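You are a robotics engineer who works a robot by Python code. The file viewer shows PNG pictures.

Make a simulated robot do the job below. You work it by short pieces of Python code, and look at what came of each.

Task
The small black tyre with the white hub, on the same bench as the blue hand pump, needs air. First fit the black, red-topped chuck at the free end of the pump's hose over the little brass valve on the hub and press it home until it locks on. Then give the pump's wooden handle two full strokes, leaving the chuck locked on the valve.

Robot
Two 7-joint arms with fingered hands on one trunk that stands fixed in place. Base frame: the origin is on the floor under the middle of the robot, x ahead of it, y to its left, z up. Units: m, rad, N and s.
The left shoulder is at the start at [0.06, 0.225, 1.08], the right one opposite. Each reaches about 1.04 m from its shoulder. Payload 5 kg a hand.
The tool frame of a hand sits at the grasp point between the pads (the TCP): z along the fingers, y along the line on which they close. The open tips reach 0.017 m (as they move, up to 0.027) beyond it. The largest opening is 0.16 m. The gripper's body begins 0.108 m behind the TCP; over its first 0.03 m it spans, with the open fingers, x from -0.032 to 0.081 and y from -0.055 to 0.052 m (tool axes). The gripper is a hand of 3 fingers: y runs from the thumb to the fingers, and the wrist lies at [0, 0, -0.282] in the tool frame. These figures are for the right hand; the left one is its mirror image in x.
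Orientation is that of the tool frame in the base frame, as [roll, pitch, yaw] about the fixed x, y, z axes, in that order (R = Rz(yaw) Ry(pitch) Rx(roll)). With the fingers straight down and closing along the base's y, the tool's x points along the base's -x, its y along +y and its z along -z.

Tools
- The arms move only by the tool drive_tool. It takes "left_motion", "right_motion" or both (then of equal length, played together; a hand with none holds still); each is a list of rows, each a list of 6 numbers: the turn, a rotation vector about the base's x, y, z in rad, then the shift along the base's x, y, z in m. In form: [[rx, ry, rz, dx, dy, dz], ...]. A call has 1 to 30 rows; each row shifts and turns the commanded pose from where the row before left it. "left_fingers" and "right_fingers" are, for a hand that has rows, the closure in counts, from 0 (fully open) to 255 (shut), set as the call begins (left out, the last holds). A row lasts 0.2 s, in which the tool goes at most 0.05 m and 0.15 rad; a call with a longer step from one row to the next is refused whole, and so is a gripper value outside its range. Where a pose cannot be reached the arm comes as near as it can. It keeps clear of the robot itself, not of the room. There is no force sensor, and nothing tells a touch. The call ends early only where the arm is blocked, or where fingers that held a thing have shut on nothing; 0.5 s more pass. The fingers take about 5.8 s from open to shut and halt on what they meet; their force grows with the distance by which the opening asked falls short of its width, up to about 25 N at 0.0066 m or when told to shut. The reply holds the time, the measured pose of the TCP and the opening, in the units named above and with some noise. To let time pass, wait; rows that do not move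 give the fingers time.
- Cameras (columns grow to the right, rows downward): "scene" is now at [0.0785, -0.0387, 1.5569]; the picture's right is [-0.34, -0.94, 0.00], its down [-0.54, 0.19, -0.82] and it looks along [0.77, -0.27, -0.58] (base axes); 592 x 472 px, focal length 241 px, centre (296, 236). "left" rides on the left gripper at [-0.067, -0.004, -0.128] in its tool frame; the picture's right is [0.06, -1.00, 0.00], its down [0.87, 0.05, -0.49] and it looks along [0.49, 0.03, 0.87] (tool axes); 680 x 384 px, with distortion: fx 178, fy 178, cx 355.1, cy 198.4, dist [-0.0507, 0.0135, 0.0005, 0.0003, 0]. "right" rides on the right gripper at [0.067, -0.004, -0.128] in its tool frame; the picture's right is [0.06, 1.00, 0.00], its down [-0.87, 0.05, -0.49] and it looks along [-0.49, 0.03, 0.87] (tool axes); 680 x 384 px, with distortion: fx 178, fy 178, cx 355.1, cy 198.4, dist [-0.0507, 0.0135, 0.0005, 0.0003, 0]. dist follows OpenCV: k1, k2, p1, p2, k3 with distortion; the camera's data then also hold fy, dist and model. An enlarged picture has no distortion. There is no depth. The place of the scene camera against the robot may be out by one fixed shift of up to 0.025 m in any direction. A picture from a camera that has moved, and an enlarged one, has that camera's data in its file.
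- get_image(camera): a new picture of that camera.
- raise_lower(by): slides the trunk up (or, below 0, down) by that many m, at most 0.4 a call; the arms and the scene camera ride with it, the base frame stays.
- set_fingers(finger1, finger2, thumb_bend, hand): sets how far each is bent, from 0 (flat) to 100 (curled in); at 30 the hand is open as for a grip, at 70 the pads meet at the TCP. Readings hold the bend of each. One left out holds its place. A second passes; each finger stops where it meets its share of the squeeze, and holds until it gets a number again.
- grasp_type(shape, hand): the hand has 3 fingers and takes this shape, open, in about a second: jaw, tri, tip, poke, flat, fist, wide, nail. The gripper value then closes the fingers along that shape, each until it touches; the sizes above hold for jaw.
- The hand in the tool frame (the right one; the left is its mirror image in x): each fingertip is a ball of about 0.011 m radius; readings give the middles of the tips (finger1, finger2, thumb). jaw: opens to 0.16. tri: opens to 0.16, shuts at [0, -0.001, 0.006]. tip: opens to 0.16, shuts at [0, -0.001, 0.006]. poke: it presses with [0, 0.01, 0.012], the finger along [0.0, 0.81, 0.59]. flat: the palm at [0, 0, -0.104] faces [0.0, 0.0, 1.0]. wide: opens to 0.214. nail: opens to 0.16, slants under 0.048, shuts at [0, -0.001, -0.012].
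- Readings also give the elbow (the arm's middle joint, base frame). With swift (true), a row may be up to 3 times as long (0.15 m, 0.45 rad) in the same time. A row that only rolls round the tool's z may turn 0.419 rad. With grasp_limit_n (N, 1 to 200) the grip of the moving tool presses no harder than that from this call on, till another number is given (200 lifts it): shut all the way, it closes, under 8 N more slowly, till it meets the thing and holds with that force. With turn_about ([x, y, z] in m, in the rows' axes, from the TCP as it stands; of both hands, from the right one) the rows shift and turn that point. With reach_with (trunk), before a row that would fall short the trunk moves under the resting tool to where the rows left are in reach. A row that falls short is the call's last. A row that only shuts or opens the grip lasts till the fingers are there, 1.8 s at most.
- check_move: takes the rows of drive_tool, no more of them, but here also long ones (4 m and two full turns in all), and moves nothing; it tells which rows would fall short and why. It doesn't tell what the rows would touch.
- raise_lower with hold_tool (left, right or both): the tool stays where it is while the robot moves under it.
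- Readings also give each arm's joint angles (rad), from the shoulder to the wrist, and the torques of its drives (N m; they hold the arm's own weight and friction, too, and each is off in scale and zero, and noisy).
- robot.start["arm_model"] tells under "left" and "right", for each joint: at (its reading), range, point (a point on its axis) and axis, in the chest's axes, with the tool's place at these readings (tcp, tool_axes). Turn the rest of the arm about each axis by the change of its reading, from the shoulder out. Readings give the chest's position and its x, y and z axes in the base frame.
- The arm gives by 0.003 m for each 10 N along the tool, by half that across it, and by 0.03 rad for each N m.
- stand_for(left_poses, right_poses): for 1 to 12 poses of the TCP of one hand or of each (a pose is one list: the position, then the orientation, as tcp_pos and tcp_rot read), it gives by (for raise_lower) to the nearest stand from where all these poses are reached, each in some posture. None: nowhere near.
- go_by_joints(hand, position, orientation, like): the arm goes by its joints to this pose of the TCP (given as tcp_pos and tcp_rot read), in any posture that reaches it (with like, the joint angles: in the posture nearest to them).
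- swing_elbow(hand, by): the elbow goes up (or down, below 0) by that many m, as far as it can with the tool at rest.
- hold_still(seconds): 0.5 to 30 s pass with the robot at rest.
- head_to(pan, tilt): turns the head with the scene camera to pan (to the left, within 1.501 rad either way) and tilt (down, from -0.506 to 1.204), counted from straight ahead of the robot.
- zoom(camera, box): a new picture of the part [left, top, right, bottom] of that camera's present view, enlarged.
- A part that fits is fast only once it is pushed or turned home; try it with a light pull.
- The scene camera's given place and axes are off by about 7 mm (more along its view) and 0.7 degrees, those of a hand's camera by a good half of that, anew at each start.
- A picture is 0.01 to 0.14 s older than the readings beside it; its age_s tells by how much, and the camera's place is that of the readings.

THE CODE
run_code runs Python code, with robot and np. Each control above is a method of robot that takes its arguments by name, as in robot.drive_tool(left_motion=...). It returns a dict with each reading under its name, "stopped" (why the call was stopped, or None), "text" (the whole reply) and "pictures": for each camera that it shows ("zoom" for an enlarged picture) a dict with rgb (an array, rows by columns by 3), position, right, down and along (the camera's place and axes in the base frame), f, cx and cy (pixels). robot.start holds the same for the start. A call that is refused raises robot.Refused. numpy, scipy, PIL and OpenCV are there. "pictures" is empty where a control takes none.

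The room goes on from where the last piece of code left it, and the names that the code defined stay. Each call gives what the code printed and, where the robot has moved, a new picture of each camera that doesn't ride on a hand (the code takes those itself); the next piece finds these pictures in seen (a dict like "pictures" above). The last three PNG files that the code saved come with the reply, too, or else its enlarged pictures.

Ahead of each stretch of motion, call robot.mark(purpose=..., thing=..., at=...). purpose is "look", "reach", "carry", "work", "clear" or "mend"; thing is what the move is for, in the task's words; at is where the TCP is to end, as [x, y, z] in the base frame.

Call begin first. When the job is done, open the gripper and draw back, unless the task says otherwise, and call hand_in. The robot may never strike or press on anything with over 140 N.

Request:
begin()

```text
The code runs in /workdir/runs/start0.
t: 0.0
left_tcp_pos: [0.4899, 0.2252, 1.3716]
left_tcp_rot: [3.142, 0.001, 3.142]
left_opening: 0.1599
left_shape: jaw
left_bend: [30.0, 30.0, 30.0]
left_fingertips: [[-0.0152, 0.0909, 0.0053], [0.0142, 0.0912, 0.0061], [0.0001, -0.0919, 0.0055]]
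left_joint angles: [-0.642, 0.321, -0.358, 0.878, -1.518, 2.829, 0.494]
left_joint torques: [-5.94, -15.28, 2.42, -6.03, -0.07, -0.05, 0.03]
left_elbow: [0.1951, 0.2718, 1.4573]
right_tcp_pos: [0.4636, -0.372, 1.3017]
right_tcp_rot: [3.141, 0.0, -3.141]
right_opening: 0.16
right_shape: jaw
right_bend: [30.0, 30.0, 30.0]
right_fingertips: [[0.0151, 0.0899, 0.0073], [-0.0152, 0.0902, 0.007], [-0.0002, -0.0918, 0.0048]]
right_joint angles: [0.087, 0.089, 0.197, 1.223, -1.253, 2.349, -2.438]
right_joint torques: [-3.67, -12.88, 4.46, -8.66, 0.03, 0.06, -0.04]
right_elbow: [0.1349, -0.3604, 1.4522]
trunk travel left (down, up): [-0.468, 0.122]
chest position: [0.0003, -0.0012, 1.0796]
chest axes: [[1.0, 0.0, -0.0001], [0.0, 1.0, 0.0], [0.0001, 0.0, 1.0]]
head pan, tilt: [-0.342, 0.614]
at 0 s; pictures: scene
```

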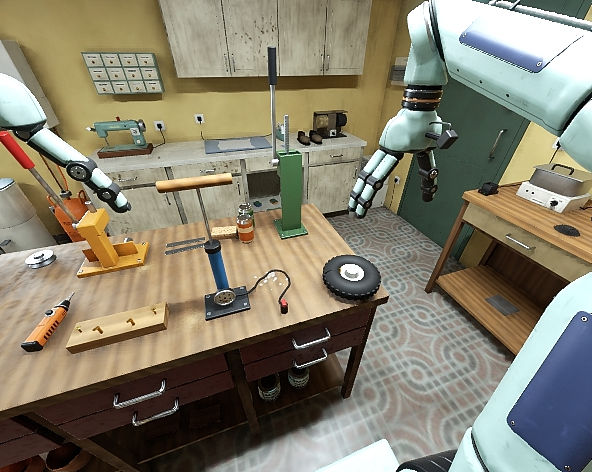

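```python
from PIL import Image
import cv2, json
def save(p,name,scale=1):
    im=Image.fromarray(p['rgb'])
    if scale!=1: im=im.resize((int(im.width*scale),int(im.height*scale)),Image.LANCZOS)
    im.save(name)
print(robot.start.keys())
print(robot.start['arm_model'])
p=robot.start['pictures']['scene']
print({k:v for k,v in p.items() if k!='rgb'})
S0=p
r=robot.zoom(camera='scene',box=[140,150,400,350]); Z0=r['pictures']['zoom']; save(Z0,'z0.png'); print(Z0['rgb'].shape,{k:v for k,v in Z0.items() if k!='rgb'})
r=robot.zoom(camera='scene',box=[305,235,400,311]); Z1=r['pictures']['zoom']; save(Z1,'z1.png')
r=robot.zoom(camera='scene',box=[225,250,320,326]); Z2=r['pictures']['zoom']; save(Z2,'z2.png')
print(r['text'])
```

```text
dict_keys(['stopped', 'text', 't', 'left_tcp_pos', 'left_tcp_rot', 'left_opening', 'left_shape', 'left_bend', 'left_fingertips', 'left_joint angles', 'left_joint torques', 'left_elbow', 'right_tcp_pos', 'right_tcp_rot', 'right_opening', 'right_shape', 'right_bend', 'right_fingertips', 'right_joint angles', 'right_joint torques', 'right_elbow', 'trunk travel left (down, up)', 'chest position', 'chest axes', 'head pan, tilt', 'pictures', 'arm_model'])
{'left': {'at': [-0.6428, 0.32149, -0.35727, 0.87755, -1.51844, 2.82918, 0.49428], 'range': [[-2.25147, 2.25147], [-1.46608, 2.05949], [-2.56563, 2.56563], [0.03491, 2.56563], [-2.86234, 2.86234], [-2.86234, 2.86234], [-3.00197, 3.00197]], 'point': [[0.0599, 0.1663, -0.1603], [0.0599, 0.2249, 0.0001], [0.0904, 0.2426, 0.1153], [0.1974, 0.2709, 0.3767], [0.2804, 0.2649, 0.4625], [0.4895, 0.2248, 0.574], [0.4895, 0.2248, 0.504]], 'axis': [[-0.0001, 0.3429, 0.9394], [0.5995, 0.7519, -0.2744], [-0.2529, -0.1474, -0.9562], [0.2961, 0.9291, -0.2215], [-0.8701, 0.1667, -0.4639], [-0.7625, 0.411, 0.4997], [-0.0005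, 0.0002, 1.0]], 'slides': [False, False, False, False, False, False, False], 'tcp': [0.4896, 0.2248, 0.2923], 'tool_axes': [[-1.0, 0.0001, -0.0005], [0.0, 1.0, -0.0002], [0.0005, -0.0002, -1.0]]}, 'right': {'at': [0.08762, 0.08831, 0.19687, 1.22382, -1.25402, 2.34834, -2.43805], 'range': [[-2.25147, 2.25147], [-1.46608, 2.05949], [-2.56563, 2.56563], [0.03491, 2.56563], [-2.86234, 2.86234], [-2.86234, 2.86234], [-3.00197, 3.00197]], 'point': [[0.0599, -0.1662, -0.1603], [0.0599, -0.2248, 0.0001], [0.0705, -0.2668, 0.1125], [0.1337, -0.3597, 0.3732], [0.2325, -0.3736, 0.4391], [0.4634, -0.3721, 0.5055], [0.4634, -0.3721, 0.4355]], 'axis': [[0.0001, 0.3429, -0.9394], [0.0874, 0.9358, 0.3416], [0.0878, -0.3488, 0.9331], [-0.1083, 0.9278, 0.357], [0.9611, 0.0059, 0.2762], [0.6606, 0.5602, -0.4998], [0.0003, 0.0003, -1.0]], 'slides': [False, False, False, False, False, False, False], 'tcp': [0.4635, -0.3721, 0.2238], 'tool_axes': [[-1.0, 0.0003, -0.0003], [0.0003, 1.0, 0.0003], [0.0003, 0.0003, -1.0]]}}
{'position': array([ 0.0785, -0.0387,  1.5569]), 'right': array([-0.3361, -0.9418,  0.    ]), 'down': array([-0.5433,  0.1939, -0.8169]), 'along': array([ 0.7693, -0.2745, -0.5768]), 'f': 241.3, 'cx': 296.0, 'cy': 236.0, 'age_s': 0.133}
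(472, 592, 3) {'position': array([ 0.0785, -0.0387,  1.5569]), 'right': array([-0.3361, -0.9418,  0.    ]), 'down': array([-0.5433,  0.1939, -0.8169]), 'along': array([ 0.7693, -0.2745, -0.5768]), 'f': 549.4, 'cx': 355.2, 'cy': 204.1, 'age_s': 0.133}
6.21 times; it has an f, cx and cy of its own
at 0 s; pictures: z0.png, z1.png, z2.png
```

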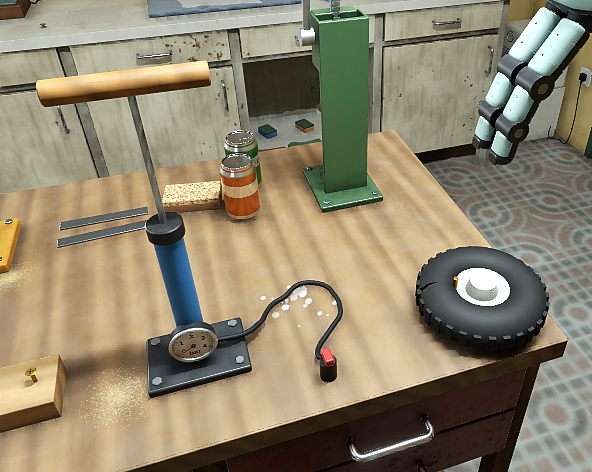

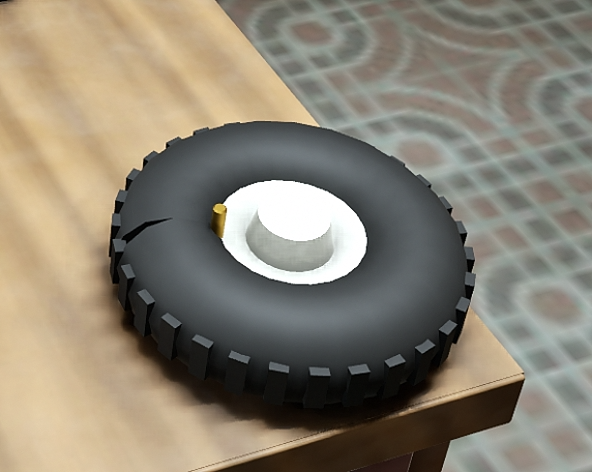

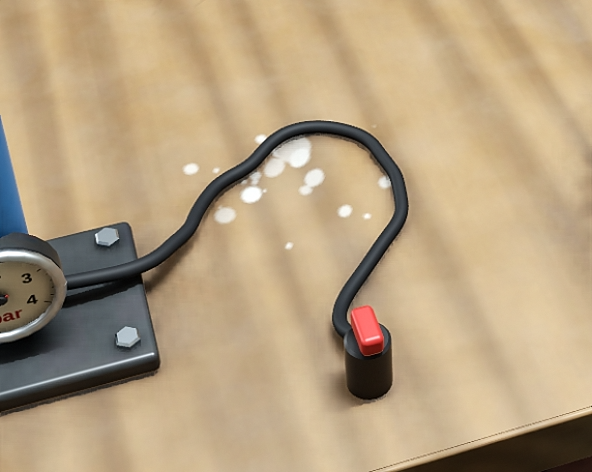

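```python
r=robot.get_image(camera='right'); R0=r['pictures']['right']; save(R0,'r0.png',2)
r=robot.get_image(camera='left'); L0=r['pictures']['left']; save(L0,'l0.png',2)
for p in (R0,L0): print({k:v for k,v in p.items() if k!='rgb'})
```

```text
{'position': array([ 0.3953, -0.3764,  1.4314]), 'right': array([-6.160e-02,  9.981e-01,  3.000e-04]), 'down': array([0.8693, 0.0535, 0.4916]), 'along': array([ 0.4906,  0.0306, -0.8708]), 'f': 178.0, 'cx': 355.1, 'cy': 198.4, 'fy': 178.0, 'dist': array([-0.0507,  0.0135,  0.0005,  0.0003,  0.    ]), 'model': 'radial', 'age_s': 0.113}
{'position': array([0.5567, 0.2206, 1.4975]), 'right': array([-0.0626, -0.9981, -0.0015]), 'down': array([-0.8699,  0.0539,  0.4901]), 'along': array([-0.4891,  0.0319, -0.8716]), 'f': 178.0, 'cx': 355.1, 'cy': 198.4, 'fy': 178.0, 'dist': array([-0.0507,  0.0135,  0.0005,  0.0003,  0.    ]), 'model': 'radial', 'age_s': 0.124}
at 0 s; pictures: r0.png, l0.png
```

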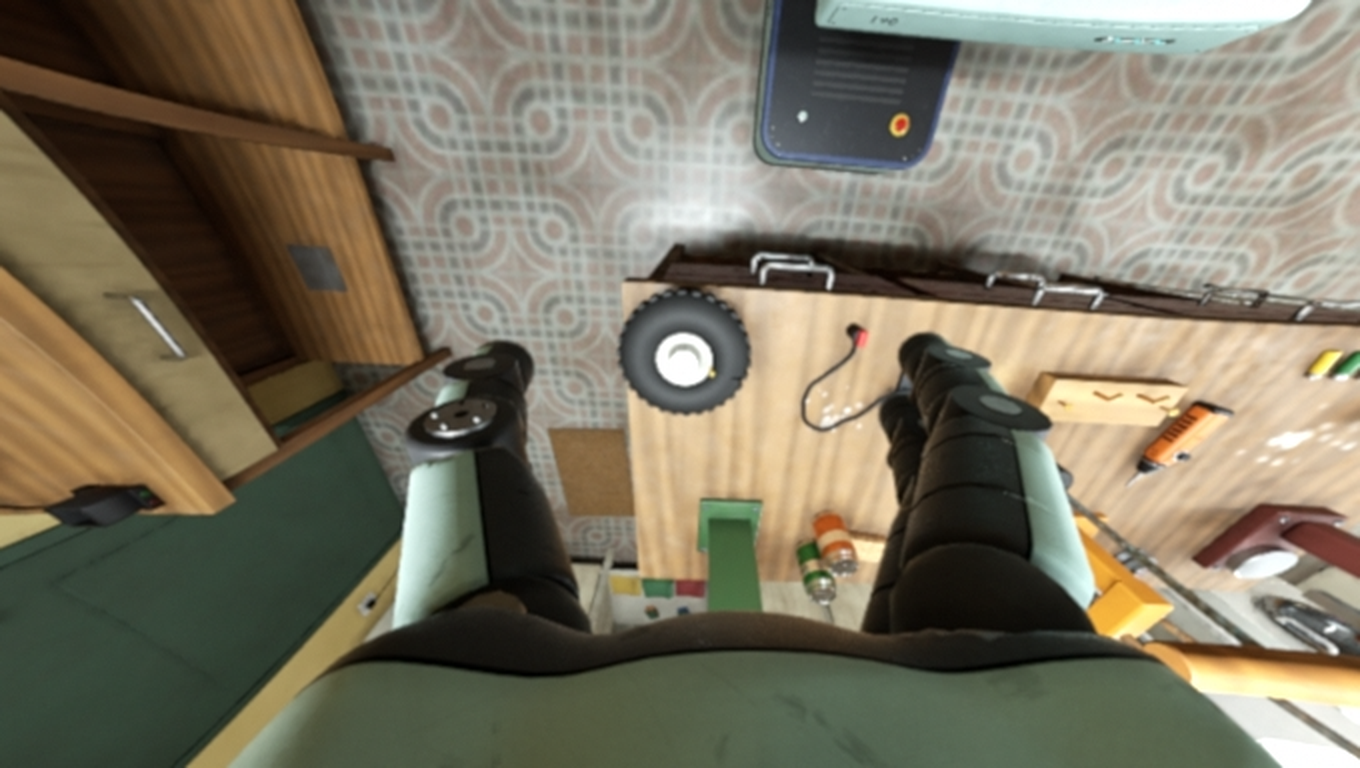

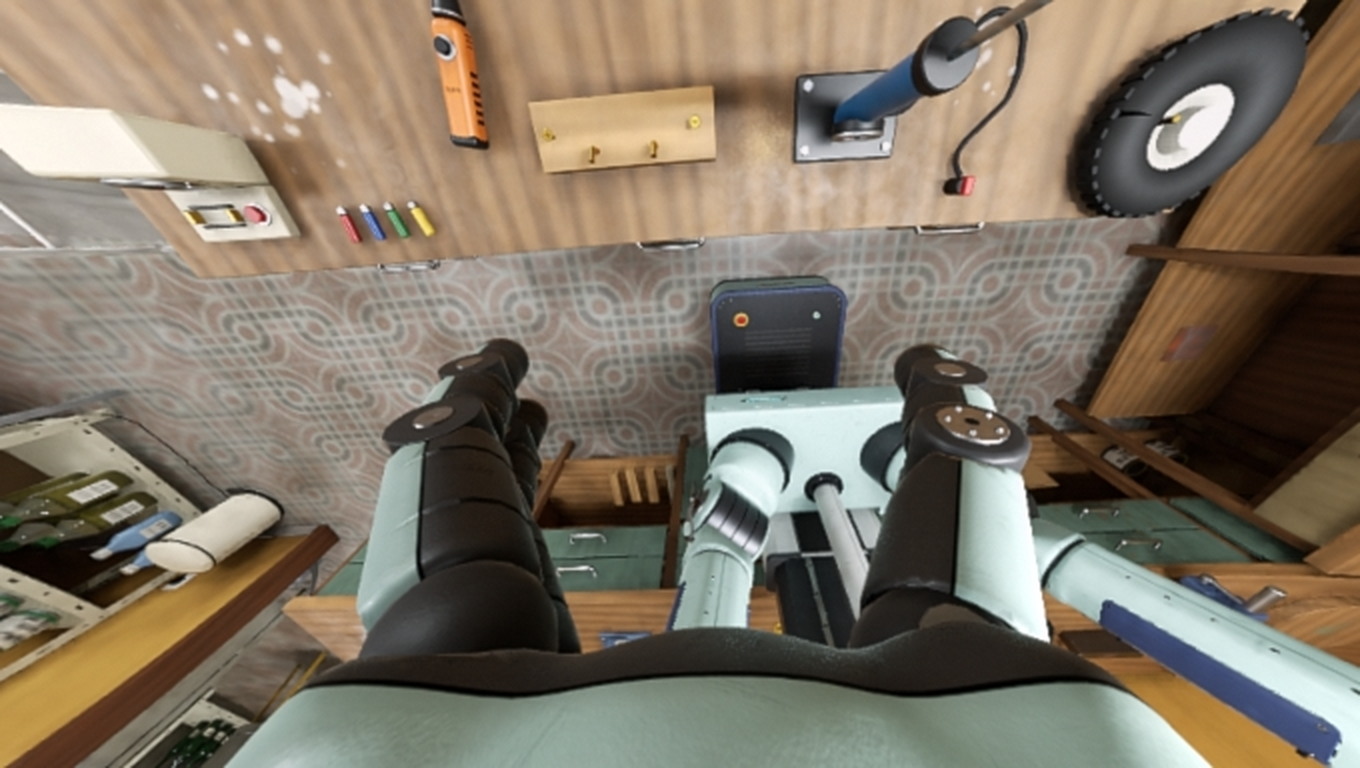

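```python
def zm(cam,box,name):
    r=robot.zoom(camera=cam,box=box); p=r['pictures']['zoom']; save(p,name); print(name,p['rgb'].shape,{k:(np.round(v,4) if isinstance(v,np.ndarray) else v) for k,v in p.items() if k!='rgb'}); return p
RZ1=zm('right',[300,135,385,215],'rz1.png')
RZ2=zm('right',[390,150,470,225],'rz2.png')
LZ1=zm('left',[385,0,525,110],'lz1.png')
```

```text
rz1.png (385, 680, 3) {'position': array([ 0.3953, -0.3764,  1.4314]), 'right': array([-6.160e-02,  9.981e-01,  3.000e-04]), 'down': array([0.8693, 0.0535, 0.4916]), 'along': array([ 0.4906,  0.0306, -0.8708]), 'f': 847.4, 'cx': 400.8, 'cy': 305.3, 'age_s': 0.113}
rz2.png (385, 680, 3) {'position': array([ 0.3953, -0.3764,  1.4314]), 'right': array([-6.160e-02,  9.981e-01,  3.000e-04]), 'down': array([0.8693, 0.0535, 0.4916]), 'along': array([ 0.4906,  0.0306, -0.8708]), 'f': 894.5, 'cx': -43.2, 'cy': 248.8, 'age_s': 0.113}
lz1.png (385, 680, 3) {'position': array([0.5567, 0.2206, 1.4975]), 'right': array([-0.0626, -0.9981, -0.0015]), 'down': array([-0.8699,  0.0539,  0.4901]), 'along': array([-0.4891,  0.0319, -0.8716]), 'f': 575.7, 'cx': 2.6, 'cy': 674.7, 'age_s': 0.124}
at 0 s; pictures: rz1.png, rz2.png, lz1.png
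```

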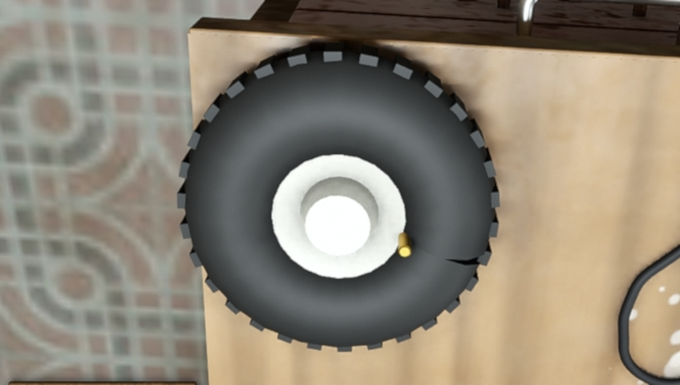

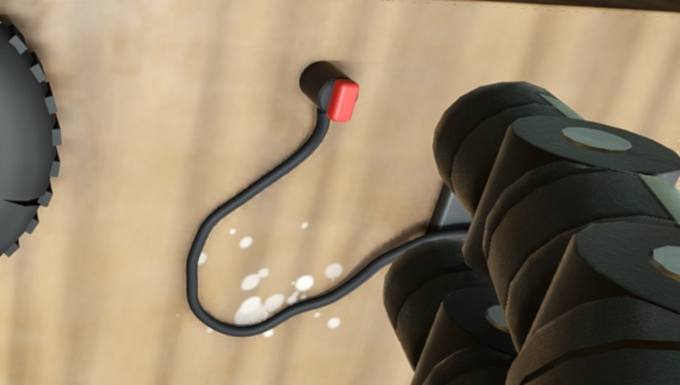

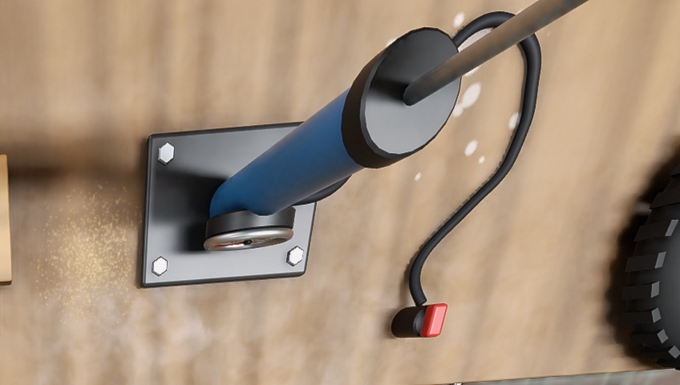

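```python
LZ2=zm('left',[545,20,645,100],'lz2.png')
Z3=zm('scene',[145,160,245,240],'z3.png')
Z4=zm('scene',[260,285,310,325],'z4.png')
def ray(p,u,v):
    if 'dist' in p:
        K=np.array([[p['f'],0,p['cx']],[0,p.get('fy',p['f']),p['cy']],[0,0,1]])
        x,y=cv2.undistortPoints(np.array([[[u,v]]],float),K,np.array(p['dist']))[0,0]
    else:
        x=(u-p['cx'])/p['f']; y=(v-p['cy'])/p['f']
    d=np.array(p['right'])*x+np.array(p['down'])*y+np.array(p['along'])
    return np.array(p['position'],float),d/np.linalg.norm(d)
def tri(*obs):
    A=np.zeros((3,3));b=np.zeros(3);rs=[]
    for p,u,v in obs:
        o,d=ray(p,u,v);M=np.eye(3)-np.outer(d,d);A+=M;b+=M@o;rs.append((o,d))
    X=np.linalg.solve(A,b)
    return np.round(X,4),[round(float(np.linalg.norm(np.cross(X-o,d))),4) for o,d in rs]
def onz(p,u,v,z):
    o,d=ray(p,u,v); return np.round(o+d*(z-o[2])/d[2],4)
def proj(p,X):
    d=np.array(X)-p['position']; x=d@p['right']/(d@p['along']); y=d@p['down']/(d@p['along'])
    if 'dist' in p:
        k1,k2,p1,p2,k3=p['dist']; r2=x*x+y*y; f=1+k1*r2+k2*r2*r2
        x,y=x*f+2*p1*x*y+p2*(r2+2*x*x), y*f+p1*(r2+2*y*y)+2*p2*x*y
    return np.array([p['cx']+p['f']*x,p['cy']+p['f']*y])
print('valve top',tri((Z1,220,208),(RZ1,405,251)))
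print('hub top',tri((Z1,295,215),(RZ1,337,225)))
print('red top',tri((Z2,367,327),(RZ2,345,101),(LZ1,437,319)))
print('red top',tri((RZ2,345,101),(LZ1,437,319)))
print('red top',tri((Z2,367,327),(RZ2,345,101)))
print('corner',tri((Z1,524,375),(RZ1,189,30)))
print('spot',tri((Z2,289,245),(RZ2,304,226),(LZ1,417,177)))
print('spot',tri((Z2,345,211),(RZ2,246,242),(LZ1,471,148)))
print('spot',tri((RZ2,246,242),(LZ1,471,148)))
print('bolt',tri((Z2,127,335),(LZ1,296,254)))
```

```text
lz2.png (385, 680, 3) {'position': array([0.5567, 0.2206, 1.4975]), 'right': array([-0.0626, -0.9981, -0.0015]), 'down': array([-0.8699,  0.0539,  0.4901]), 'along': array([-0.4891,  0.0319, -0.8716]), 'f': 799.1, 'cx': -774.4, 'cy': 839.9, 'age_s': 0.124}
z3.png (472, 592, 3) {'position': array([ 0.0785, -0.0387,  1.5569]), 'right': array([-0.3361, -0.9418,  0.    ]), 'down': array([-0.5433,  0.1939, -0.8169]), 'along': array([ 0.7693, -0.2745, -0.5768]), 'f': 1423.7, 'cx': 891.9, 'cy': 448.4, 'age_s': 0.133}
z4.png (472, 592, 3) {'position': array([ 0.0785, -0.0387,  1.5569]), 'right': array([-0.3361, -0.9418,  0.    ]), 'down': array([-0.5433,  0.1939, -0.8169]), 'along': array([ 0.7693, -0.2745, -0.5768]), 'f': 2847.3, 'cx': 425.8, 'cy': -578.2, 'age_s': 0.133}
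valve top (array([ 0.5858, -0.3664,  1.0184]), [0.0088, 0.0088])
hub top (array([ 0.575 , -0.4045,  1.0115]), [0.0101, 0.0101])
red top (array([ 0.5583, -0.1516,  0.945 ]), [0.0194, 0.0069, 0.0148])
red top (array([ 0.5593, -0.1398,  0.9373]), [0.0022, 0.0022])
red top (array([ 0.5439, -0.1626,  0.9767]), [0.0049, 0.0049])
corner (array([ 0.4906, -0.4979,  0.9404]), [0.0143, 0.0143])
spot (array([ 0.6601, -0.1344,  0.9034]), [0.0211, 0.0064, 0.0167])
spot (array([ 0.6744, -0.1713,  0.9039]), [0.0215, 0.0073, 0.0163])
spot (array([ 0.6765, -0.1594,  0.8949]), [0.0033, 0.0033])
bolt (array([ 0.6192, -0.0429,  0.9075]), [0.0163, 0.0163])
at 0 s; pictures: lz2.png, z3.png, z4.png
```

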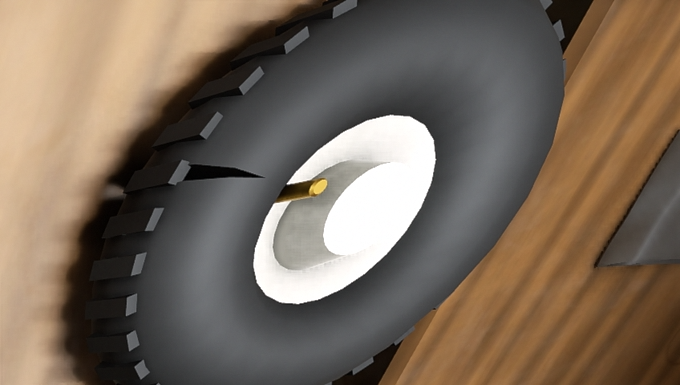

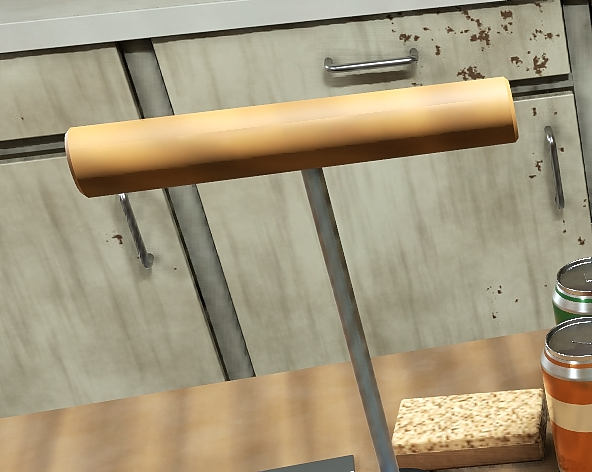

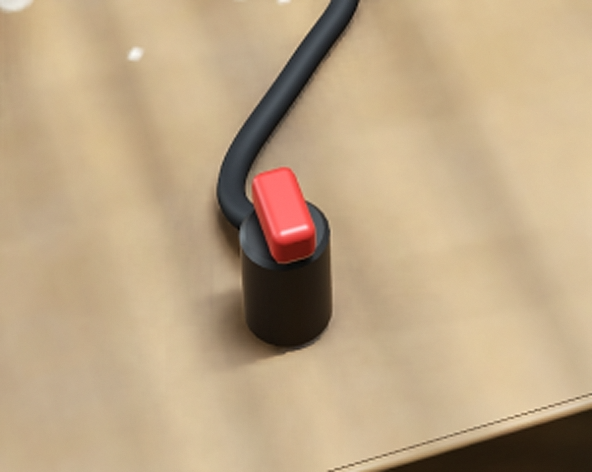

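```python
print('valve',tri((RZ1,405,251),(LZ2,318,186)))
print('crack',tri((RZ1,446,260),(LZ2,264,177)))
Z5=zm('scene',[335,140,455,230],'z5.png')
Z6=zm('scene',[190,230,290,330],'z6.png')
Z7=zm('scene',[55,270,185,370],'z7.png')
```

```text
valve (array([ 0.6172, -0.3588,  0.9633]), [0.0033, 0.0033])
crack (array([ 0.6236, -0.3328,  0.9591]), [0.0036, 0.0036])
z5.png (472, 592, 3) {'position': array([ 0.0785, -0.0387,  1.5569]), 'right': array([-0.3361, -0.9418,  0.    ]), 'down': array([-0.5433,  0.1939, -0.8169]), 'along': array([ 0.7693, -0.2745, -0.5768]), 'f': 1190.4, 'cx': -192.4, 'cy': 487.6, 'age_s': 0.133}
z6.png (472, 592, 3) {'position': array([ 0.0785, -0.0387,  1.5569]), 'right': array([-0.3361, -0.9418,  0.    ]), 'down': array([-0.5433,  0.1939, -0.8169]), 'along': array([ 0.7693, -0.2745, -0.5768]), 'f': 1138.9, 'cx': 560.3, 'cy': 28.3, 'age_s': 0.133}
z7.png (472, 592, 3) {'position': array([ 0.0785, -0.0387,  1.5569]), 'right': array([-0.3361, -0.9418,  0.    ]), 'down': array([-0.5433,  0.1939, -0.8169]), 'along': array([ 0.7693, -0.2745, -0.5768]), 'f': 1098.8, 'cx': 1097.5, 'cy': -146.5, 'age_s': 0.133}
at 0 s; pictures: z5.png, z6.png, z7.png
```

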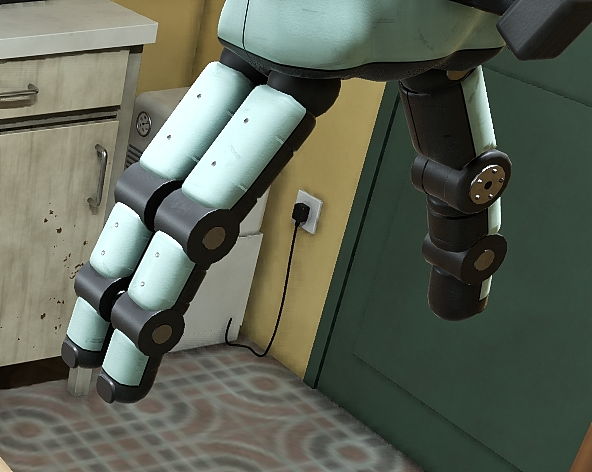

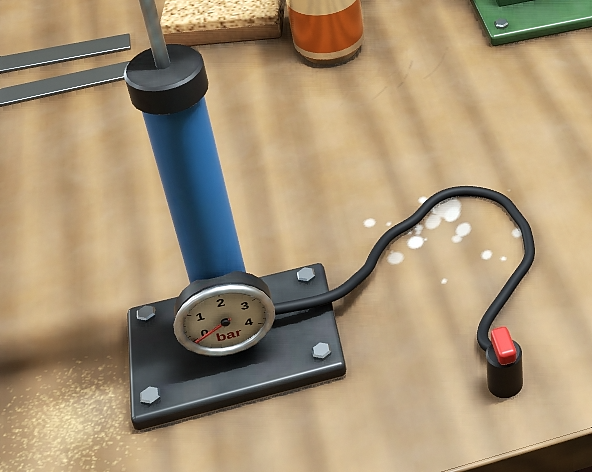

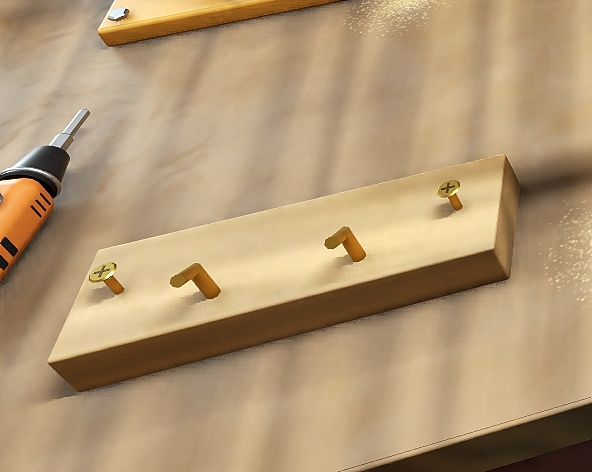

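```python
from scipy.spatial.transform import Rotation as Rot
from scipy.optimize import least_squares
st=robot.start
def pose(r,h): return np.array(r[h+'_tcp_pos']),Rot.from_euler('xyz',r[h+'_tcp_rot']).as_matrix()
pr,Rr=pose(st,'right'); pl,Rl=pose(st,'left')
for p in (S0,Z0,Z1,Z2,Z3,Z4,Z5,Z6,Z7): p['cam']='scene'; p['R']=np.eye(3)
for p in (R0,RZ1,RZ2): p['cam']='right'; p['R']=Rr
for p in (L0,LZ1,LZ2): p['cam']='left'; p['R']=Rl
tips=[pr+Rr@np.array(t) for t in ([0.015,0.091,0.006],[-0.015,0.091,0.006],[0,-0.092,0.005])]
for t in tips: print(t,proj(Z5,t),proj(R0,t)*2)
pts={
'valve':[(Z1,220,208),(RZ1,405,251),(LZ2,318,186)],
'crack':[(Z1,172,219),(RZ1,446,260),(LZ2,264,177)],
'hub':[(Z1,294.5,213),(RZ1,337,225),(LZ2,369,209)],
'red':[(Z4,281,201),(RZ2,346,101),(LZ1,437,319)],
'corner':[(Z1,524,375),(RZ1,189,30)],
's1':[(Z2,289,245),(RZ2,304,226),(LZ1,417,177)],
's2':[(Z2,345,211),(RZ2,246,242),(LZ1,471,148)],
's3':[(Z2,367,216),(RZ2,233,231),(LZ1,481,160)],
's4':[(Z2,191,169),(RZ2,334,323)],
's5':[(Z2,225,215),(RZ2,334,271)],
'b1':[(Z6,321,350),(LZ1,296,254)],
'b2':[(Z6,149,394),(LZ1,160,265)],
'b3':[(Z6,145,312),(LZ1,166,151)],
'rodbase':[(Z6,163,65),(LZ1,411,96)],
'sc1':[(Z7,449,188),(L0,695/2,121/2)],
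'sc2':[(Z7,103,271),(L0,547/2,134/2),(R0,1172/2,412/2)],
'bd1':[(Z7,505,154),(L0,713/2,86/2)],
'bd2':[(Z7,495,250),(L0,716/2,158/2),(R0,1055/2,376/2)],
'bd3':[(Z7,48,362),(L0,544/2,172/2),(R0,1187/2,385/2)],
}
CAL={c:np.zeros(6) for c in('scene','right','left')}
def corr(p,cal=None):
    c=(cal or CAL)[p['cam']]; q=dict(p); Rm=p['R']
    dR=Rot.from_rotvec(Rm@c[3:]).as_matrix()
    q['position']=p['position']+Rm@c[:3]
    for k in('right','down','along'): q[k]=dR@p[k]
    return q
fixed=[(tips[0],Z5,126,382,6),(tips[1],Z5,88,349,6),(tips[2],Z5,457,297,6)]
def BA(pts,fixed,extra=None):
    names=list(pts); X0=np.array([tri(*pts[n])[0] for n in names])
    def res(x):
        cal={'scene':x[:6],'right':x[6:12],'left':x[12:18]}; X=x[18:].reshape(-1,3); out=[]
        for n,P in zip(names,X):
            for p,u,v in pts[n]:
                s=max(1.0,p['f']/ (600 if p['cam']=='scene' else 500)) if 'dist' not in p else 0.7
                out+=list((proj(corr(p,cal),P)-[u,v])/s)
        for P,p,u,v,s in fixed: out+=list((proj(corr(p,cal),P)-[u,v])/s)
        out+=list(x[:3]/0.015)+list(x[3:6]/0.009)+list(x[6:9]/0.003)+list(x[9:12]/0.006)+list(x[12:15]/0.003)+list(x[15:18]/0.006)
        D=dict(zip(names,X)); zs=[D[k][2] for k in D if k in('s1','s2','s3','s4','s5','corner')]
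        out+=list((np.array(zs)-np.mean(zs))/0.001)
        if extra: out+=extra(D)
        return np.array(out)
    s=least_squares(res,np.r_[np.zeros(18),X0.ravel()],loss='soft_l1')
    x=s.x; print('cost',s.cost,len(s.fun))
    return {'scene':x[:6],'right':x[6:12],'left':x[12:18]},dict(zip(names,x[18:].reshape(-1,3))),s
CAL,D,s=BA(pts,fixed)
np.set_printoptions(precision=4,suppress=True)
print(CAL)
for k in D: print(k,D[k],[np.round(proj(corr(p),D[k])-[u,v],1).tolist() for p,u,v in pts[k]])
for P,p,u,v,_ in fixed: print(proj(corr(p),P))
```

```text
[ 0.44854607 -0.28100537  1.29575393] [ 53.90443537 405.28839287] [928.56628378 360.53698813]
[ 0.47854606 -0.28098759  1.29575393] [ 20.17182642 371.95021962] [905.48455495 420.24105237]
[ 0.46365452 -0.463997    1.29664548] [380.63725535 320.36170999] [493.9956966  369.71824244]
cost 9.372371293405473 126
{'scene': array([ 0.009 ,  0.0154, -0.0166, -0.0014,  0.0014,  0.0215]), 'right': array([-0.0003, -0.0007, -0.0026, -0.0049,  0.0015,  0.0017]), 'left': array([-0.0006, -0.0013, -0.0038,  0.0087, -0.0037,  0.0006])}
valve [ 0.6159 -0.3591  0.9752] [[-0.3, -0.0], [-0.2, 0.3], [-0.0, 0.2]]
crack [ 0.6222 -0.3336  0.9704] [[-0.4, -1.9], [-0.2, -0.7], [-0.2, -0.1]]
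hub [ 0.605  -0.4004  0.968 ] [[0.2, 1.4], [0.0, 1.0], [0.1, 0.3]]
red [ 0.5594 -0.1421  0.949 ] [[0.3, 2.2], [-0.0, 1.3], [0.1, 0.3]]
corner [ 0.509 -0.496  0.906] [[-1.1, 0.9], [-0.6, 0.0]]
s1 [ 0.6602 -0.125   0.9057] [[-0.4, 0.7], [1.1, -1.6], [0.6, -0.5]]
s2 [ 0.6753 -0.1618  0.906 ] [[0.1, -0.1], [-0.1, -0.4], [-0.1, -0.1]]
s3 [ 0.6675 -0.1724  0.9059] [[-0.4, 0.4], [-0.0, -0.5], [0.1, -0.2]]
s4 [ 0.7371 -0.0845  0.9058] [[-0.1, -0.8], [0.1, -0.4]]
s5 [ 0.6946 -0.0961  0.9058] [[-0.1, -0.7], [0.0, -0.4]]
b1 [ 0.6136 -0.0301  0.9205] [[0.5, -0.6], [-0.3, 0.1]]
b2 [0.6131 0.0812 0.9203] [[0.3, -0.3], [-0.2, 0.1]]
b3 [0.6852 0.0815 0.92  ] [[0.2, -0.2], [-0.1, 0.0]]
rodbase [0.6467 0.0272 1.15  ] [[-0.3, 0.5], [0.1, -0.0]]
sc1 [0.649  0.2287 0.9552] [[-0.1, 0.0], [0.0, -0.0]]
sc2 [0.6497 0.4181 0.9532] [[-0.0, 0.1], [0.1, -0.1], [0.1, -0.1]]
bd1 [0.6868 0.2044 0.9357] [[0.4, -0.3], [-0.3, 0.1]]
bd2 [0.6092 0.2042 0.9321] [[0.1, 0.5], [0.0, 0.1], [0.0, 0.9]]
bd3 [0.6104 0.4418 0.9313] [[0.1, 0.3], [0.1, 0.0], [0.0, 0.4]]
[125.1557 377.6067]
[ 88.5876 344.26  ]
[459.2802 297.52  ]
at 0 s; pictures: none, as the robot has not moved
```

```python
C=corr
def ctri(*obs): return tri(*[(corr(p),u,v) for p,u,v in obs])
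print('valve base',ctri((Z1,219,235),(RZ1,403,237)))
print('valve base2',ctri((Z1,219,235),(LZ2,277,196)))
for z in (0.975,0.965,0.955,0.945): 
    P=[0.6159,-0.3591,z]; print(z,proj(C(Z1),P),proj(C(RZ1),P),proj(C(LZ2),P))
for z in (0.949,0.94,0.93,0.92,0.906):
    P=[0.558,-0.1421,z]; print(z,proj(C(Z4),P),proj(C(RZ2),P),proj(C(LZ1),P))
def scale(p,P): p=C(p); return ((np.array(P)-p['position'])@p['along'])/p['f']
print('chuck dia',scale(Z4,[0.558,-0.142,0.94])*91,'valve dia',scale(Z1,D['valve'])*14, 'hose',scale(Z4,[0.6,-0.142,0.91])*28)
print('red corners',[onz(C(Z4),u,v,0.949) for u,v in[(252,174),(292,166),(315,229),(273,240)]])
def onx(p,u,v,x):
    o,d=ray(p,u,v); return np.round(o+d*(x-o[0])/d[0],4)
print('handle',[onx(C(Z3),u,v,0.648) for u,v in[(76,162),(512,109),(303,135),(313,170),(383,468)]])
print('dia',scale(Z3,[0.648,0.026,1.3])*68)
for z in (1.15,1.2,1.3,1.32): print(z,proj(C(Z3),[0.648,0.026,z]),proj(C(R0),[0.648,0.026-0.08,z])*2)
hose=[(66,281),(130,270),(175,243),(205,200),(250,163),(285,133),(320,127),(360,137),(390,168),(401,205),(385,245),(355,285),(340,315),(347,335)]
H=np.array([onz(C(Z2),u,v,z) for (u,v),z in zip(hose,[.935,.93,.92]+[.91]*10+[.915])]); print(H, np.linalg.norm(np.diff(H,axis=0),axis=1).sum())
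RZ3=zm('right',[560,300,680,384],'rz3.png')
LZ3=zm('left',[462,72,500,106],'lz3.png')
RZ4=zm('right',[412,154,446,184],'rz4.png')
```

```text
valve base (array([ 0.6152, -0.3602,  0.9555]), [0.0005, 0.0005])
valve base2 (array([ 0.615 , -0.3607,  0.9555]), [0.0003, 0.0003])
0.975 [219.6826 208.3058] [404.7306 251.0675] [317.4216 186.4084]
0.965 [217.7354 221.6696] [404.5786 243.9433] [294.8916 190.6876]
0.955 [215.8151 234.8484] [404.4316 237.0553] [273.2673 194.7948]
0.945 [213.9213 247.8459] [404.2894 230.3918] [252.4954 198.7402]
0.949 [282.8961 207.3275] [346.6259  99.93  ] [436.6167 321.2973]
0.94 [283.8352 230.0321] [340.6417  94.5601] [429.4491 321.8346]
0.93 [284.8634 254.889 ] [334.2016  88.7812] [421.7549 322.4114]
0.92 [285.8758 279.3648] [327.9712  83.1903] [414.3304 322.9679]
0.906 [287.2674 313.0071] [319.5817  75.6621] [404.3626 323.7151]
chuck dia 0.023702247403342 valve dia 0.007682067324251355 hose 0.007783138903061888
red corners [array([ 0.5709, -0.1374,  0.949 ]), array([ 0.5702, -0.1481,  0.949 ]), array([ 0.5487, -0.148 ,  0.949 ]), array([ 0.5487, -0.1368,  0.949 ])]
handle [array([0.648 , 0.1074, 1.3223]), array([ 0.648 , -0.0509,  1.3231]), array([0.648 , 0.028 , 1.3225]), array([0.648 , 0.0275, 1.308 ]), array([0.648 , 0.0295, 1.1647])]
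dia 0.02674419187004971
1.15 [397.5257 492.7547] [987.3062 484.2158]
1.2 [374.6239 400.7398] [1021.1154  519.7177]
1.3 [321.7344 188.2407] [1124.8915  626.8496]
1.32 [309.8198 140.3704] [1157.2045  659.0017]
[[ 0.6465 -0.0049  0.935 ]
 [ 0.648  -0.0377  0.93  ]
 [ 0.6686 -0.0642  0.92  ]
 [ 0.705  -0.087   0.91  ]
 [ 0.726  -0.1179  0.91  ]
 [ 0.7443 -0.1434  0.91  ]
 [ 0.7427 -0.1647  0.91  ]
 [ 0.7268 -0.1854  0.91  ]
 [ 0.6962 -0.195   0.91  ]
 [ 0.666  -0.1924  0.91  ]
 [ 0.64   -0.1751  0.91  ]
 [ 0.6178 -0.1516  0.91  ]
 [ 0.6007 -0.1386  0.91  ]
 [ 0.583  -0.1377  0.915 ]] 0.39437976246691425
rz3.png (385, 680, 3) {'position': array([ 0.3953, -0.3764,  1.4314]), 'right': array([-0.0616,  0.9981,  0.0003]), 'down': array([0.8693, 0.0535, 0.4916]), 'along': array([ 0.4906,  0.0306, -0.8708]), 'f': 750.2, 'cx': -795.2, 'cy': -428.0, 'age_s': 0.113}
lz3.png (385, 680, 3) {'position': array([0.5567, 0.2206, 1.4975]), 'right': array([-0.0626, -0.9981, -0.0015]), 'down': array([-0.8699,  0.0539,  0.4901]), 'along': array([-0.4891,  0.0319, -0.8716]), 'f': 1846.7, 'cx': -1015.5, 'cy': 1371.9, 'age_s': 0.124}
rz4.png (385, 680, 3) {'position': array([ 0.3953, -0.3764,  1.4314]), 'right': array([-0.0616,  0.9981,  0.0003]), 'down': array([0.8693, 0.0535, 0.4916]), 'along': array([ 0.4906,  0.0306, -0.8708]), 'f': 2231.0, 'cx': -597.3, 'cy': 566.1, 'age_s': 0.113}
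at 0 s; pictures: rz3.png, lz3.png, rz4.png
```

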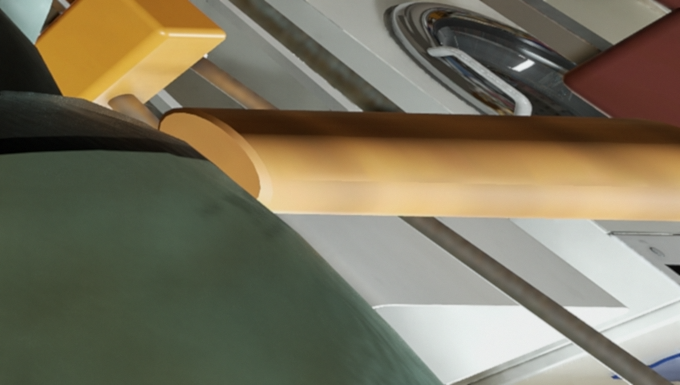

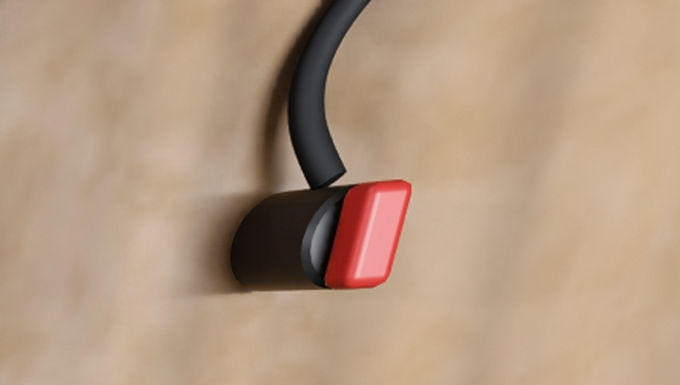

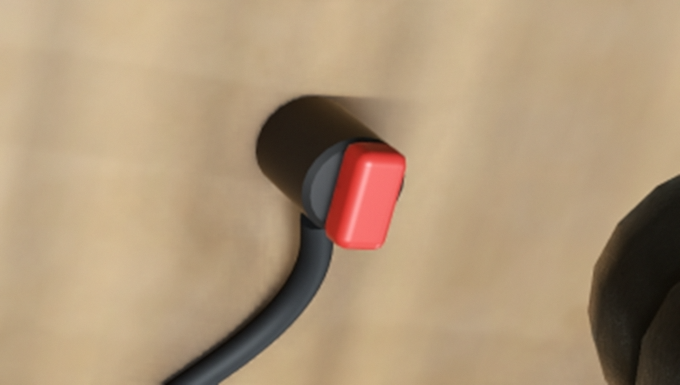

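```python
Rdown=np.diag([-1.,1,-1])
def Ry_(psi,tilt=0): return Rot.from_euler('y',-tilt,degrees=True).as_matrix()@Rot.from_euler('z',psi,degrees=True).as_matrix()@Rdown
def row(p0,R0_,p1,R1): return list(Rot.from_matrix(R1@R0_.T).as_rotvec())+list(np.array(p1)-np.array(p0))
def chain(p,R,ws):
    out=[]
    for q,Q in ws: out.append([float(x) for x in row(p,R,q,Q)]); p,R=q,Q
    return out
for a,b in((15,75),(10,45),(5,20),(0,0)):
    ws=[([0.558,-0.142,1.02],Ry_(a)),([0.558,-0.142,0.937],Ry_(a)),([0.558,-0.142,1.04],Ry_(a)),([0.616,-0.359,1.04],Ry_(b)),([0.616,-0.359,0.98],Ry_(b))]
    print(a,b,robot.check_move(right_motion=chain(pr,Rr,ws))['text'])
print(ctri((Z3,512,109),(RZ3,215,163)))
print('chuck top',ctri((Z4,285,233),(RZ4,354,186),(LZ3,342,235)))
print('red',ctri((Z4,281,201),(RZ4,372,200),(LZ3,381,235)))
```

```text
15 75 right hand would fall short: row 4 (row 4: joint 7 at its end (1 is at the shoulder); short by 0.008 m and 0.035 rad; another posture of the arm reaches the last pose; with reach_with the robot looks for a place from which the rows are in reach)
right fingertips at the last pose, as now bent (base frame): [[0.525, -0.35, 0.975], [0.533, -0.321, 0.975], [0.705, -0.383, 0.977]]
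10 45 every row is in reach
right fingertips at the last pose, as now bent (base frame): [[0.542, -0.306, 0.975], [0.563, -0.285, 0.975], [0.681, -0.424, 0.977]]
5 20 every row is in reach
right fingertips at the last pose, as now bent (base frame): [[0.571, -0.28, 0.975], [0.599, -0.269, 0.975], [0.647, -0.446, 0.977]]
0 0 every row is in reach
right fingertips at the last pose, as now bent (base frame): [[0.601, -0.269, 0.975], [0.631, -0.269, 0.975], [0.616, -0.451, 0.977]]
Traceback (most recent call last):
  File "code8", line 11, in <module>
    print(ctri((Z3,512,109),(RZ3,215,163)))
          ~~~~^^^^^^^^^^^^^^^^^^^^^^^^^^^^
  File "code7", line 2, in ctri
    def ctri(*obs): return tri(*[(corr(p),u,v) for p,u,v in obs])
                                  ~~~~^^^
  File "code6", line 34, in corr
    c=(cal or CAL)[p['cam']]; q=dict(p); Rm=p['R']
                   ~^^^^^^^
KeyError: 'cam'
at 0 s; pictures: scene
```

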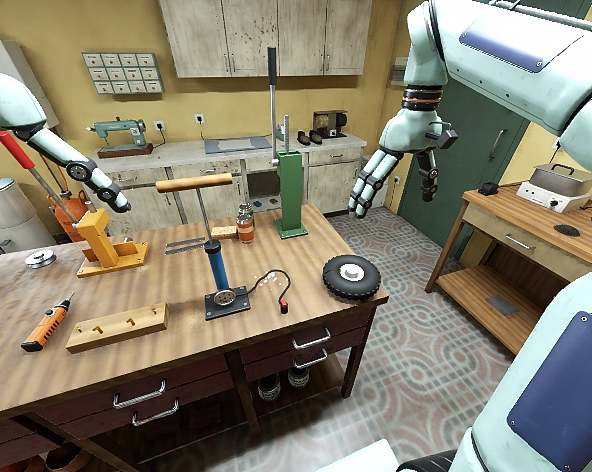

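```python
for p in (RZ3,RZ4): p['cam']='right'; p['R']=Rr
LZ3['cam']='left'; LZ3['R']=Rl
print(ctri((Z3,512,109),(RZ3,215,163)))
print('chuck top',ctri((Z4,285,233),(RZ4,354,186),(LZ3,342,235)))
print('red',ctri((Z4,281,201),(RZ4,372,200),(LZ3,381,235)))
for a,b in((5,50),(5,55),(5,60),(5,65),(5,70)):
    ws=[([0.558,-0.142,1.02],Ry_(a)),([0.558,-0.142,0.937],Ry_(a)),([0.558,-0.142,1.04],Ry_(a)),([0.616,-0.359,1.04],Ry_(b)),([0.616,-0.359,0.98],Ry_(b)),([0.616,-0.359,1.15],Ry_(b))]
    print(a,b,robot.check_move(right_motion=chain(pr,Rr,ws))['text'].split('\n')[0])
for psi in (90,-90):
  for tilt in (0,20,35,50):
    ws=[([0.60,0.028,1.40],Ry_(psi,tilt)),([0.648,0.028,1.323],Ry_(psi,tilt)),([0.648,0.028,1.16],Ry_(psi,tilt))]
    print('left',psi,tilt,robot.check_move(left_motion=chain(pl,Rl,ws))['text'].split('\n')[0])
def draw(p,curves,name,sc=1):
    im=np.ascontiguousarray(p['rgb']).copy()
    if sc!=1: im=cv2.resize(im,None,fx=sc,fy=sc,interpolation=cv2.INTER_CUBIC)
    q=corr(p)
    for c in curves:
        uv=np.array([proj(q,P) for P in c])*sc
        cv2.polylines(im,[np.round(uv*16).astype(np.int32)],False,(0,255,0),1,cv2.LINE_AA,4)
    if name: Image.fromarray(im).save(name)
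    return im
def circ(c,r,n=48): return [np.array(c)+r*np.array([np.cos(t),np.sin(t),0]) for t in np.linspace(0,2*np.pi,n)]
cs=[circ([0.5575,-0.142,z],0.012) for z in (0.906,0.940)]
draw(Z4,cs,'a.png');draw(RZ4,cs,'b.png');draw(LZ3,cs,'c.png');
```

```text
(array([ 0.6473, -0.0509,  1.3237]), [0.0003, 0.0003])
chuck top (array([ 0.5597, -0.1419,  0.9365]), [0.0009, 0.0006, 0.0008])
red (array([ 0.5589, -0.1424,  0.9499]), [0.0005, 0.0004, 0.0003])
5 50 every row is in reach
5 55 every row is in reach
5 60 right hand would fall short: row 6 (row 6: joint 7 at its end (1 is at the shoulder); short by 0.023 m and 0.0 rad; another posture of the arm reaches the last pose; with reach_with the robot looks for a place from which the rows are in reach)
5 65 right hand would fall short: row 6 (row 6: joint 7 at its end (1 is at the shoulder); short by 0.055 m and 0.0 rad; another posture of the arm reaches the last pose; with reach_with the robot looks for a place from which the rows are in reach)
5 70 right hand would fall short: row 6 (row 6: joint 7 at its end (1 is at the shoulder); short by 0.086 m and 0.017 rad; another posture of the arm reaches the last pose; with reach_with the robot looks for a place from which the rows are in reach)
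left 90 0 left hand would fall short: row 1, 2, 3 (row 1: joint 6 at its end (1 is at the shoulder); short by 0.201 m and 1.379 rad; another posture of the arm reaches the last pose; with reach_with the robot looks for a place from which the rows are in reach)
left 90 20 every row is in reach
left 90 35 every row is in reach
left 90 50 every row is in reach
left -90 0 left hand would fall short: row 1, 2, 3 (row 1: joint 6 at its end (1 is at the shoulder); short by 0.201 m and 1.396 rad; another posture of the arm reaches the last pose; with reach_with the robot looks for a place from which the rows are in reach)
left -90 20 every row is in reach
left -90 35 every row is in reach
left -90 50 every row is in reach
at 0 s; pictures: scene, a.png, b.png, c.png
```

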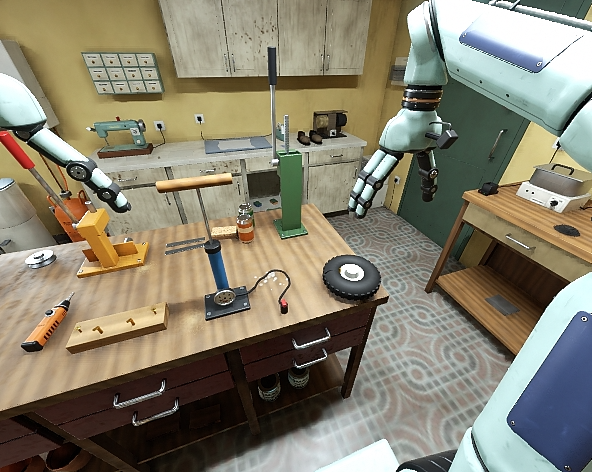

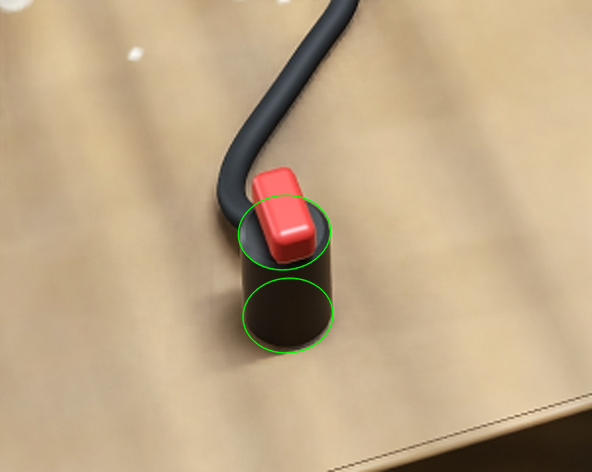

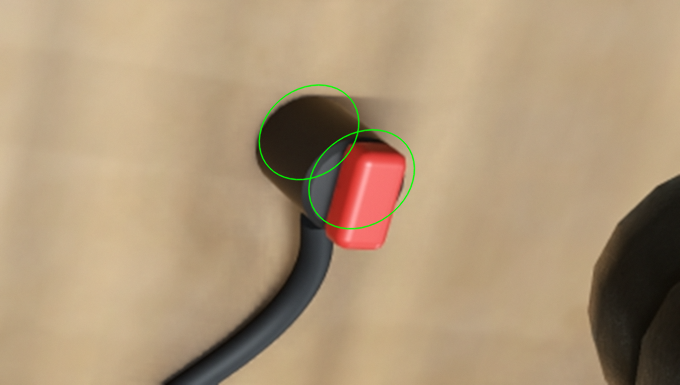

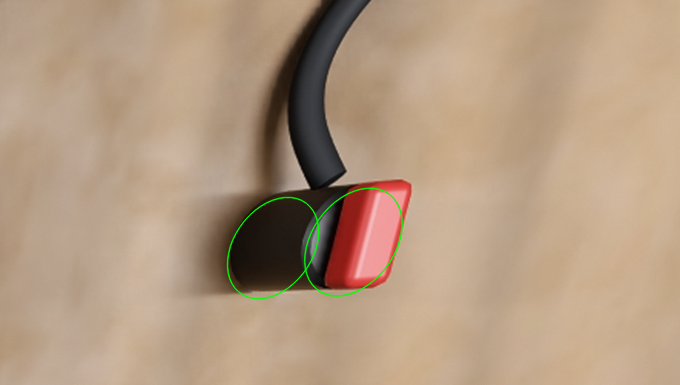

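```python
from scipy.spatial.transform import Slerp
from math import comb
cmd={'right':(pr.copy(),Rr.copy()),'left':(pl.copy(),Rl.copy())}
LAST=[st]
def bez(ctrl,n,ease=True):
    ctrl=np.array(ctrl,float); k=len(ctrl)-1; t=np.linspace(0,1,400)
    P=sum(comb(k,i)*((1-t)**(k-i)*t**i)[:,None]*ctrl[i] for i in range(k+1))
    s=np.r_[0,np.cumsum(np.linalg.norm(np.diff(P,axis=0),axis=1))]
    s=s/s[-1] if s[-1]>0 else t
    u=np.arange(1,n+1)/n
    if ease: u=0.35*u+0.65*(3*u*u-2*u**3)
    return np.array([np.interp(u,s,P[:,j]) for j in range(3)]).T,u
def plan(h,ctrl,R1,n,ease=True,start=None):
    p,R=start or cmd[h]
    if R1 is None: R1=R
    P,u=bez([p]+list(ctrl),n,ease); sl=Slerp([0,1],Rot.from_matrix([R,R1]))
    return [(P[i],sl(min(1,u[i])).as_matrix()) for i in range(n)]
def show(r,h):
    print('t',r['t'],'stopped',r['stopped'])
    for k in('_tcp_pos','_tcp_rot','_opening','_bend','_fingertips','_joint angles','_joint torques'): print(' ',k,r[h+k])
    print('  chest',r['chest position'],'cmd',cmd[h][0])
def go(h,ws,fingers=None,**kw):
    a={h+'_motion':chain(*cmd[h],ws)}
    if fingers is not None: a[h+'_fingers']=fingers
    r=robot.drive_tool(**a,**kw); cmd[h]=(np.array(ws[-1][0]),ws[-1][1]); LAST[0]=r; show(r,h); return r
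def pic(cam,name=None,box=None,sc=2):
    r=robot.zoom(camera=cam,box=[int(round(b)) for b in box]) if box is not None else robot.get_image(camera=cam)
    p=r['pictures']['zoom' if box is not None else cam]; p['cam']=cam; p['R']=np.eye(3) if cam=='scene' else cmd[cam][1].copy()
    if cam!='scene': p['tcp']=cmd[cam][0].copy()
    p['read']={k:v for k,v in r.items() if k!='pictures'}
    if name: save(p,name,1 if box is not None else sc)
    return p
def around(p,P,w,h=None):
    u,v=proj(corr(p),P); H_,W_=p['rgb'].shape[:2]; h=h or w*H_/W_
    return [max(0,u-w/2),max(0,v-h/2),min(W_,u+w/2),min(H_,v+h/2)]
pre=np.array([0.5595,-0.1422,1.005])
robot.mark(purpose='reach',thing='black, red-topped chuck',at=[0.5595,-0.1422,0.937])
ws=plan('right',[[0.52,-0.22,1.22],pre+[0,0,0.12],pre],Ry_(5),18)
r=go('right',ws,fingers=160)
R1=pic('right','r1.png')
R1c=pic('right','r1c.png',around(R1,[0.5595,-0.1422,0.93],113))
R1v=pic('right','r1v.png',around(R1,D['valve'],150))
print(R1['read'].keys())
```

```text
t 4.2 stopped None
  _tcp_pos [0.5575, -0.1441, 1.0082]
  _tcp_rot [-3.138, -0.005, -3.057]
  _opening 0.0594
  _bend [55.0, 55.0, 55.0]
  _fingertips [[0.0154, 0.0399, 0.0053], [-0.0146, 0.0396, 0.0059], [-0.0003, -0.0409, 0.0049]]
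  _joint angles [-0.047, 0.473, 0.323, 1.74, -0.906, 1.346, -1.419]
  _joint torques [-6.4, -20.11, 6.05, -8.43, 0.04, 0.01, -0.13]
  chest [0.0003, -0.0012, 1.0796] cmd [ 0.5595 -0.1422  1.005 ]
dict_keys(['stopped', 'text', 'taken'])
at 4 s; pictures: scene, r1.png, r1c.png, r1v.png
```

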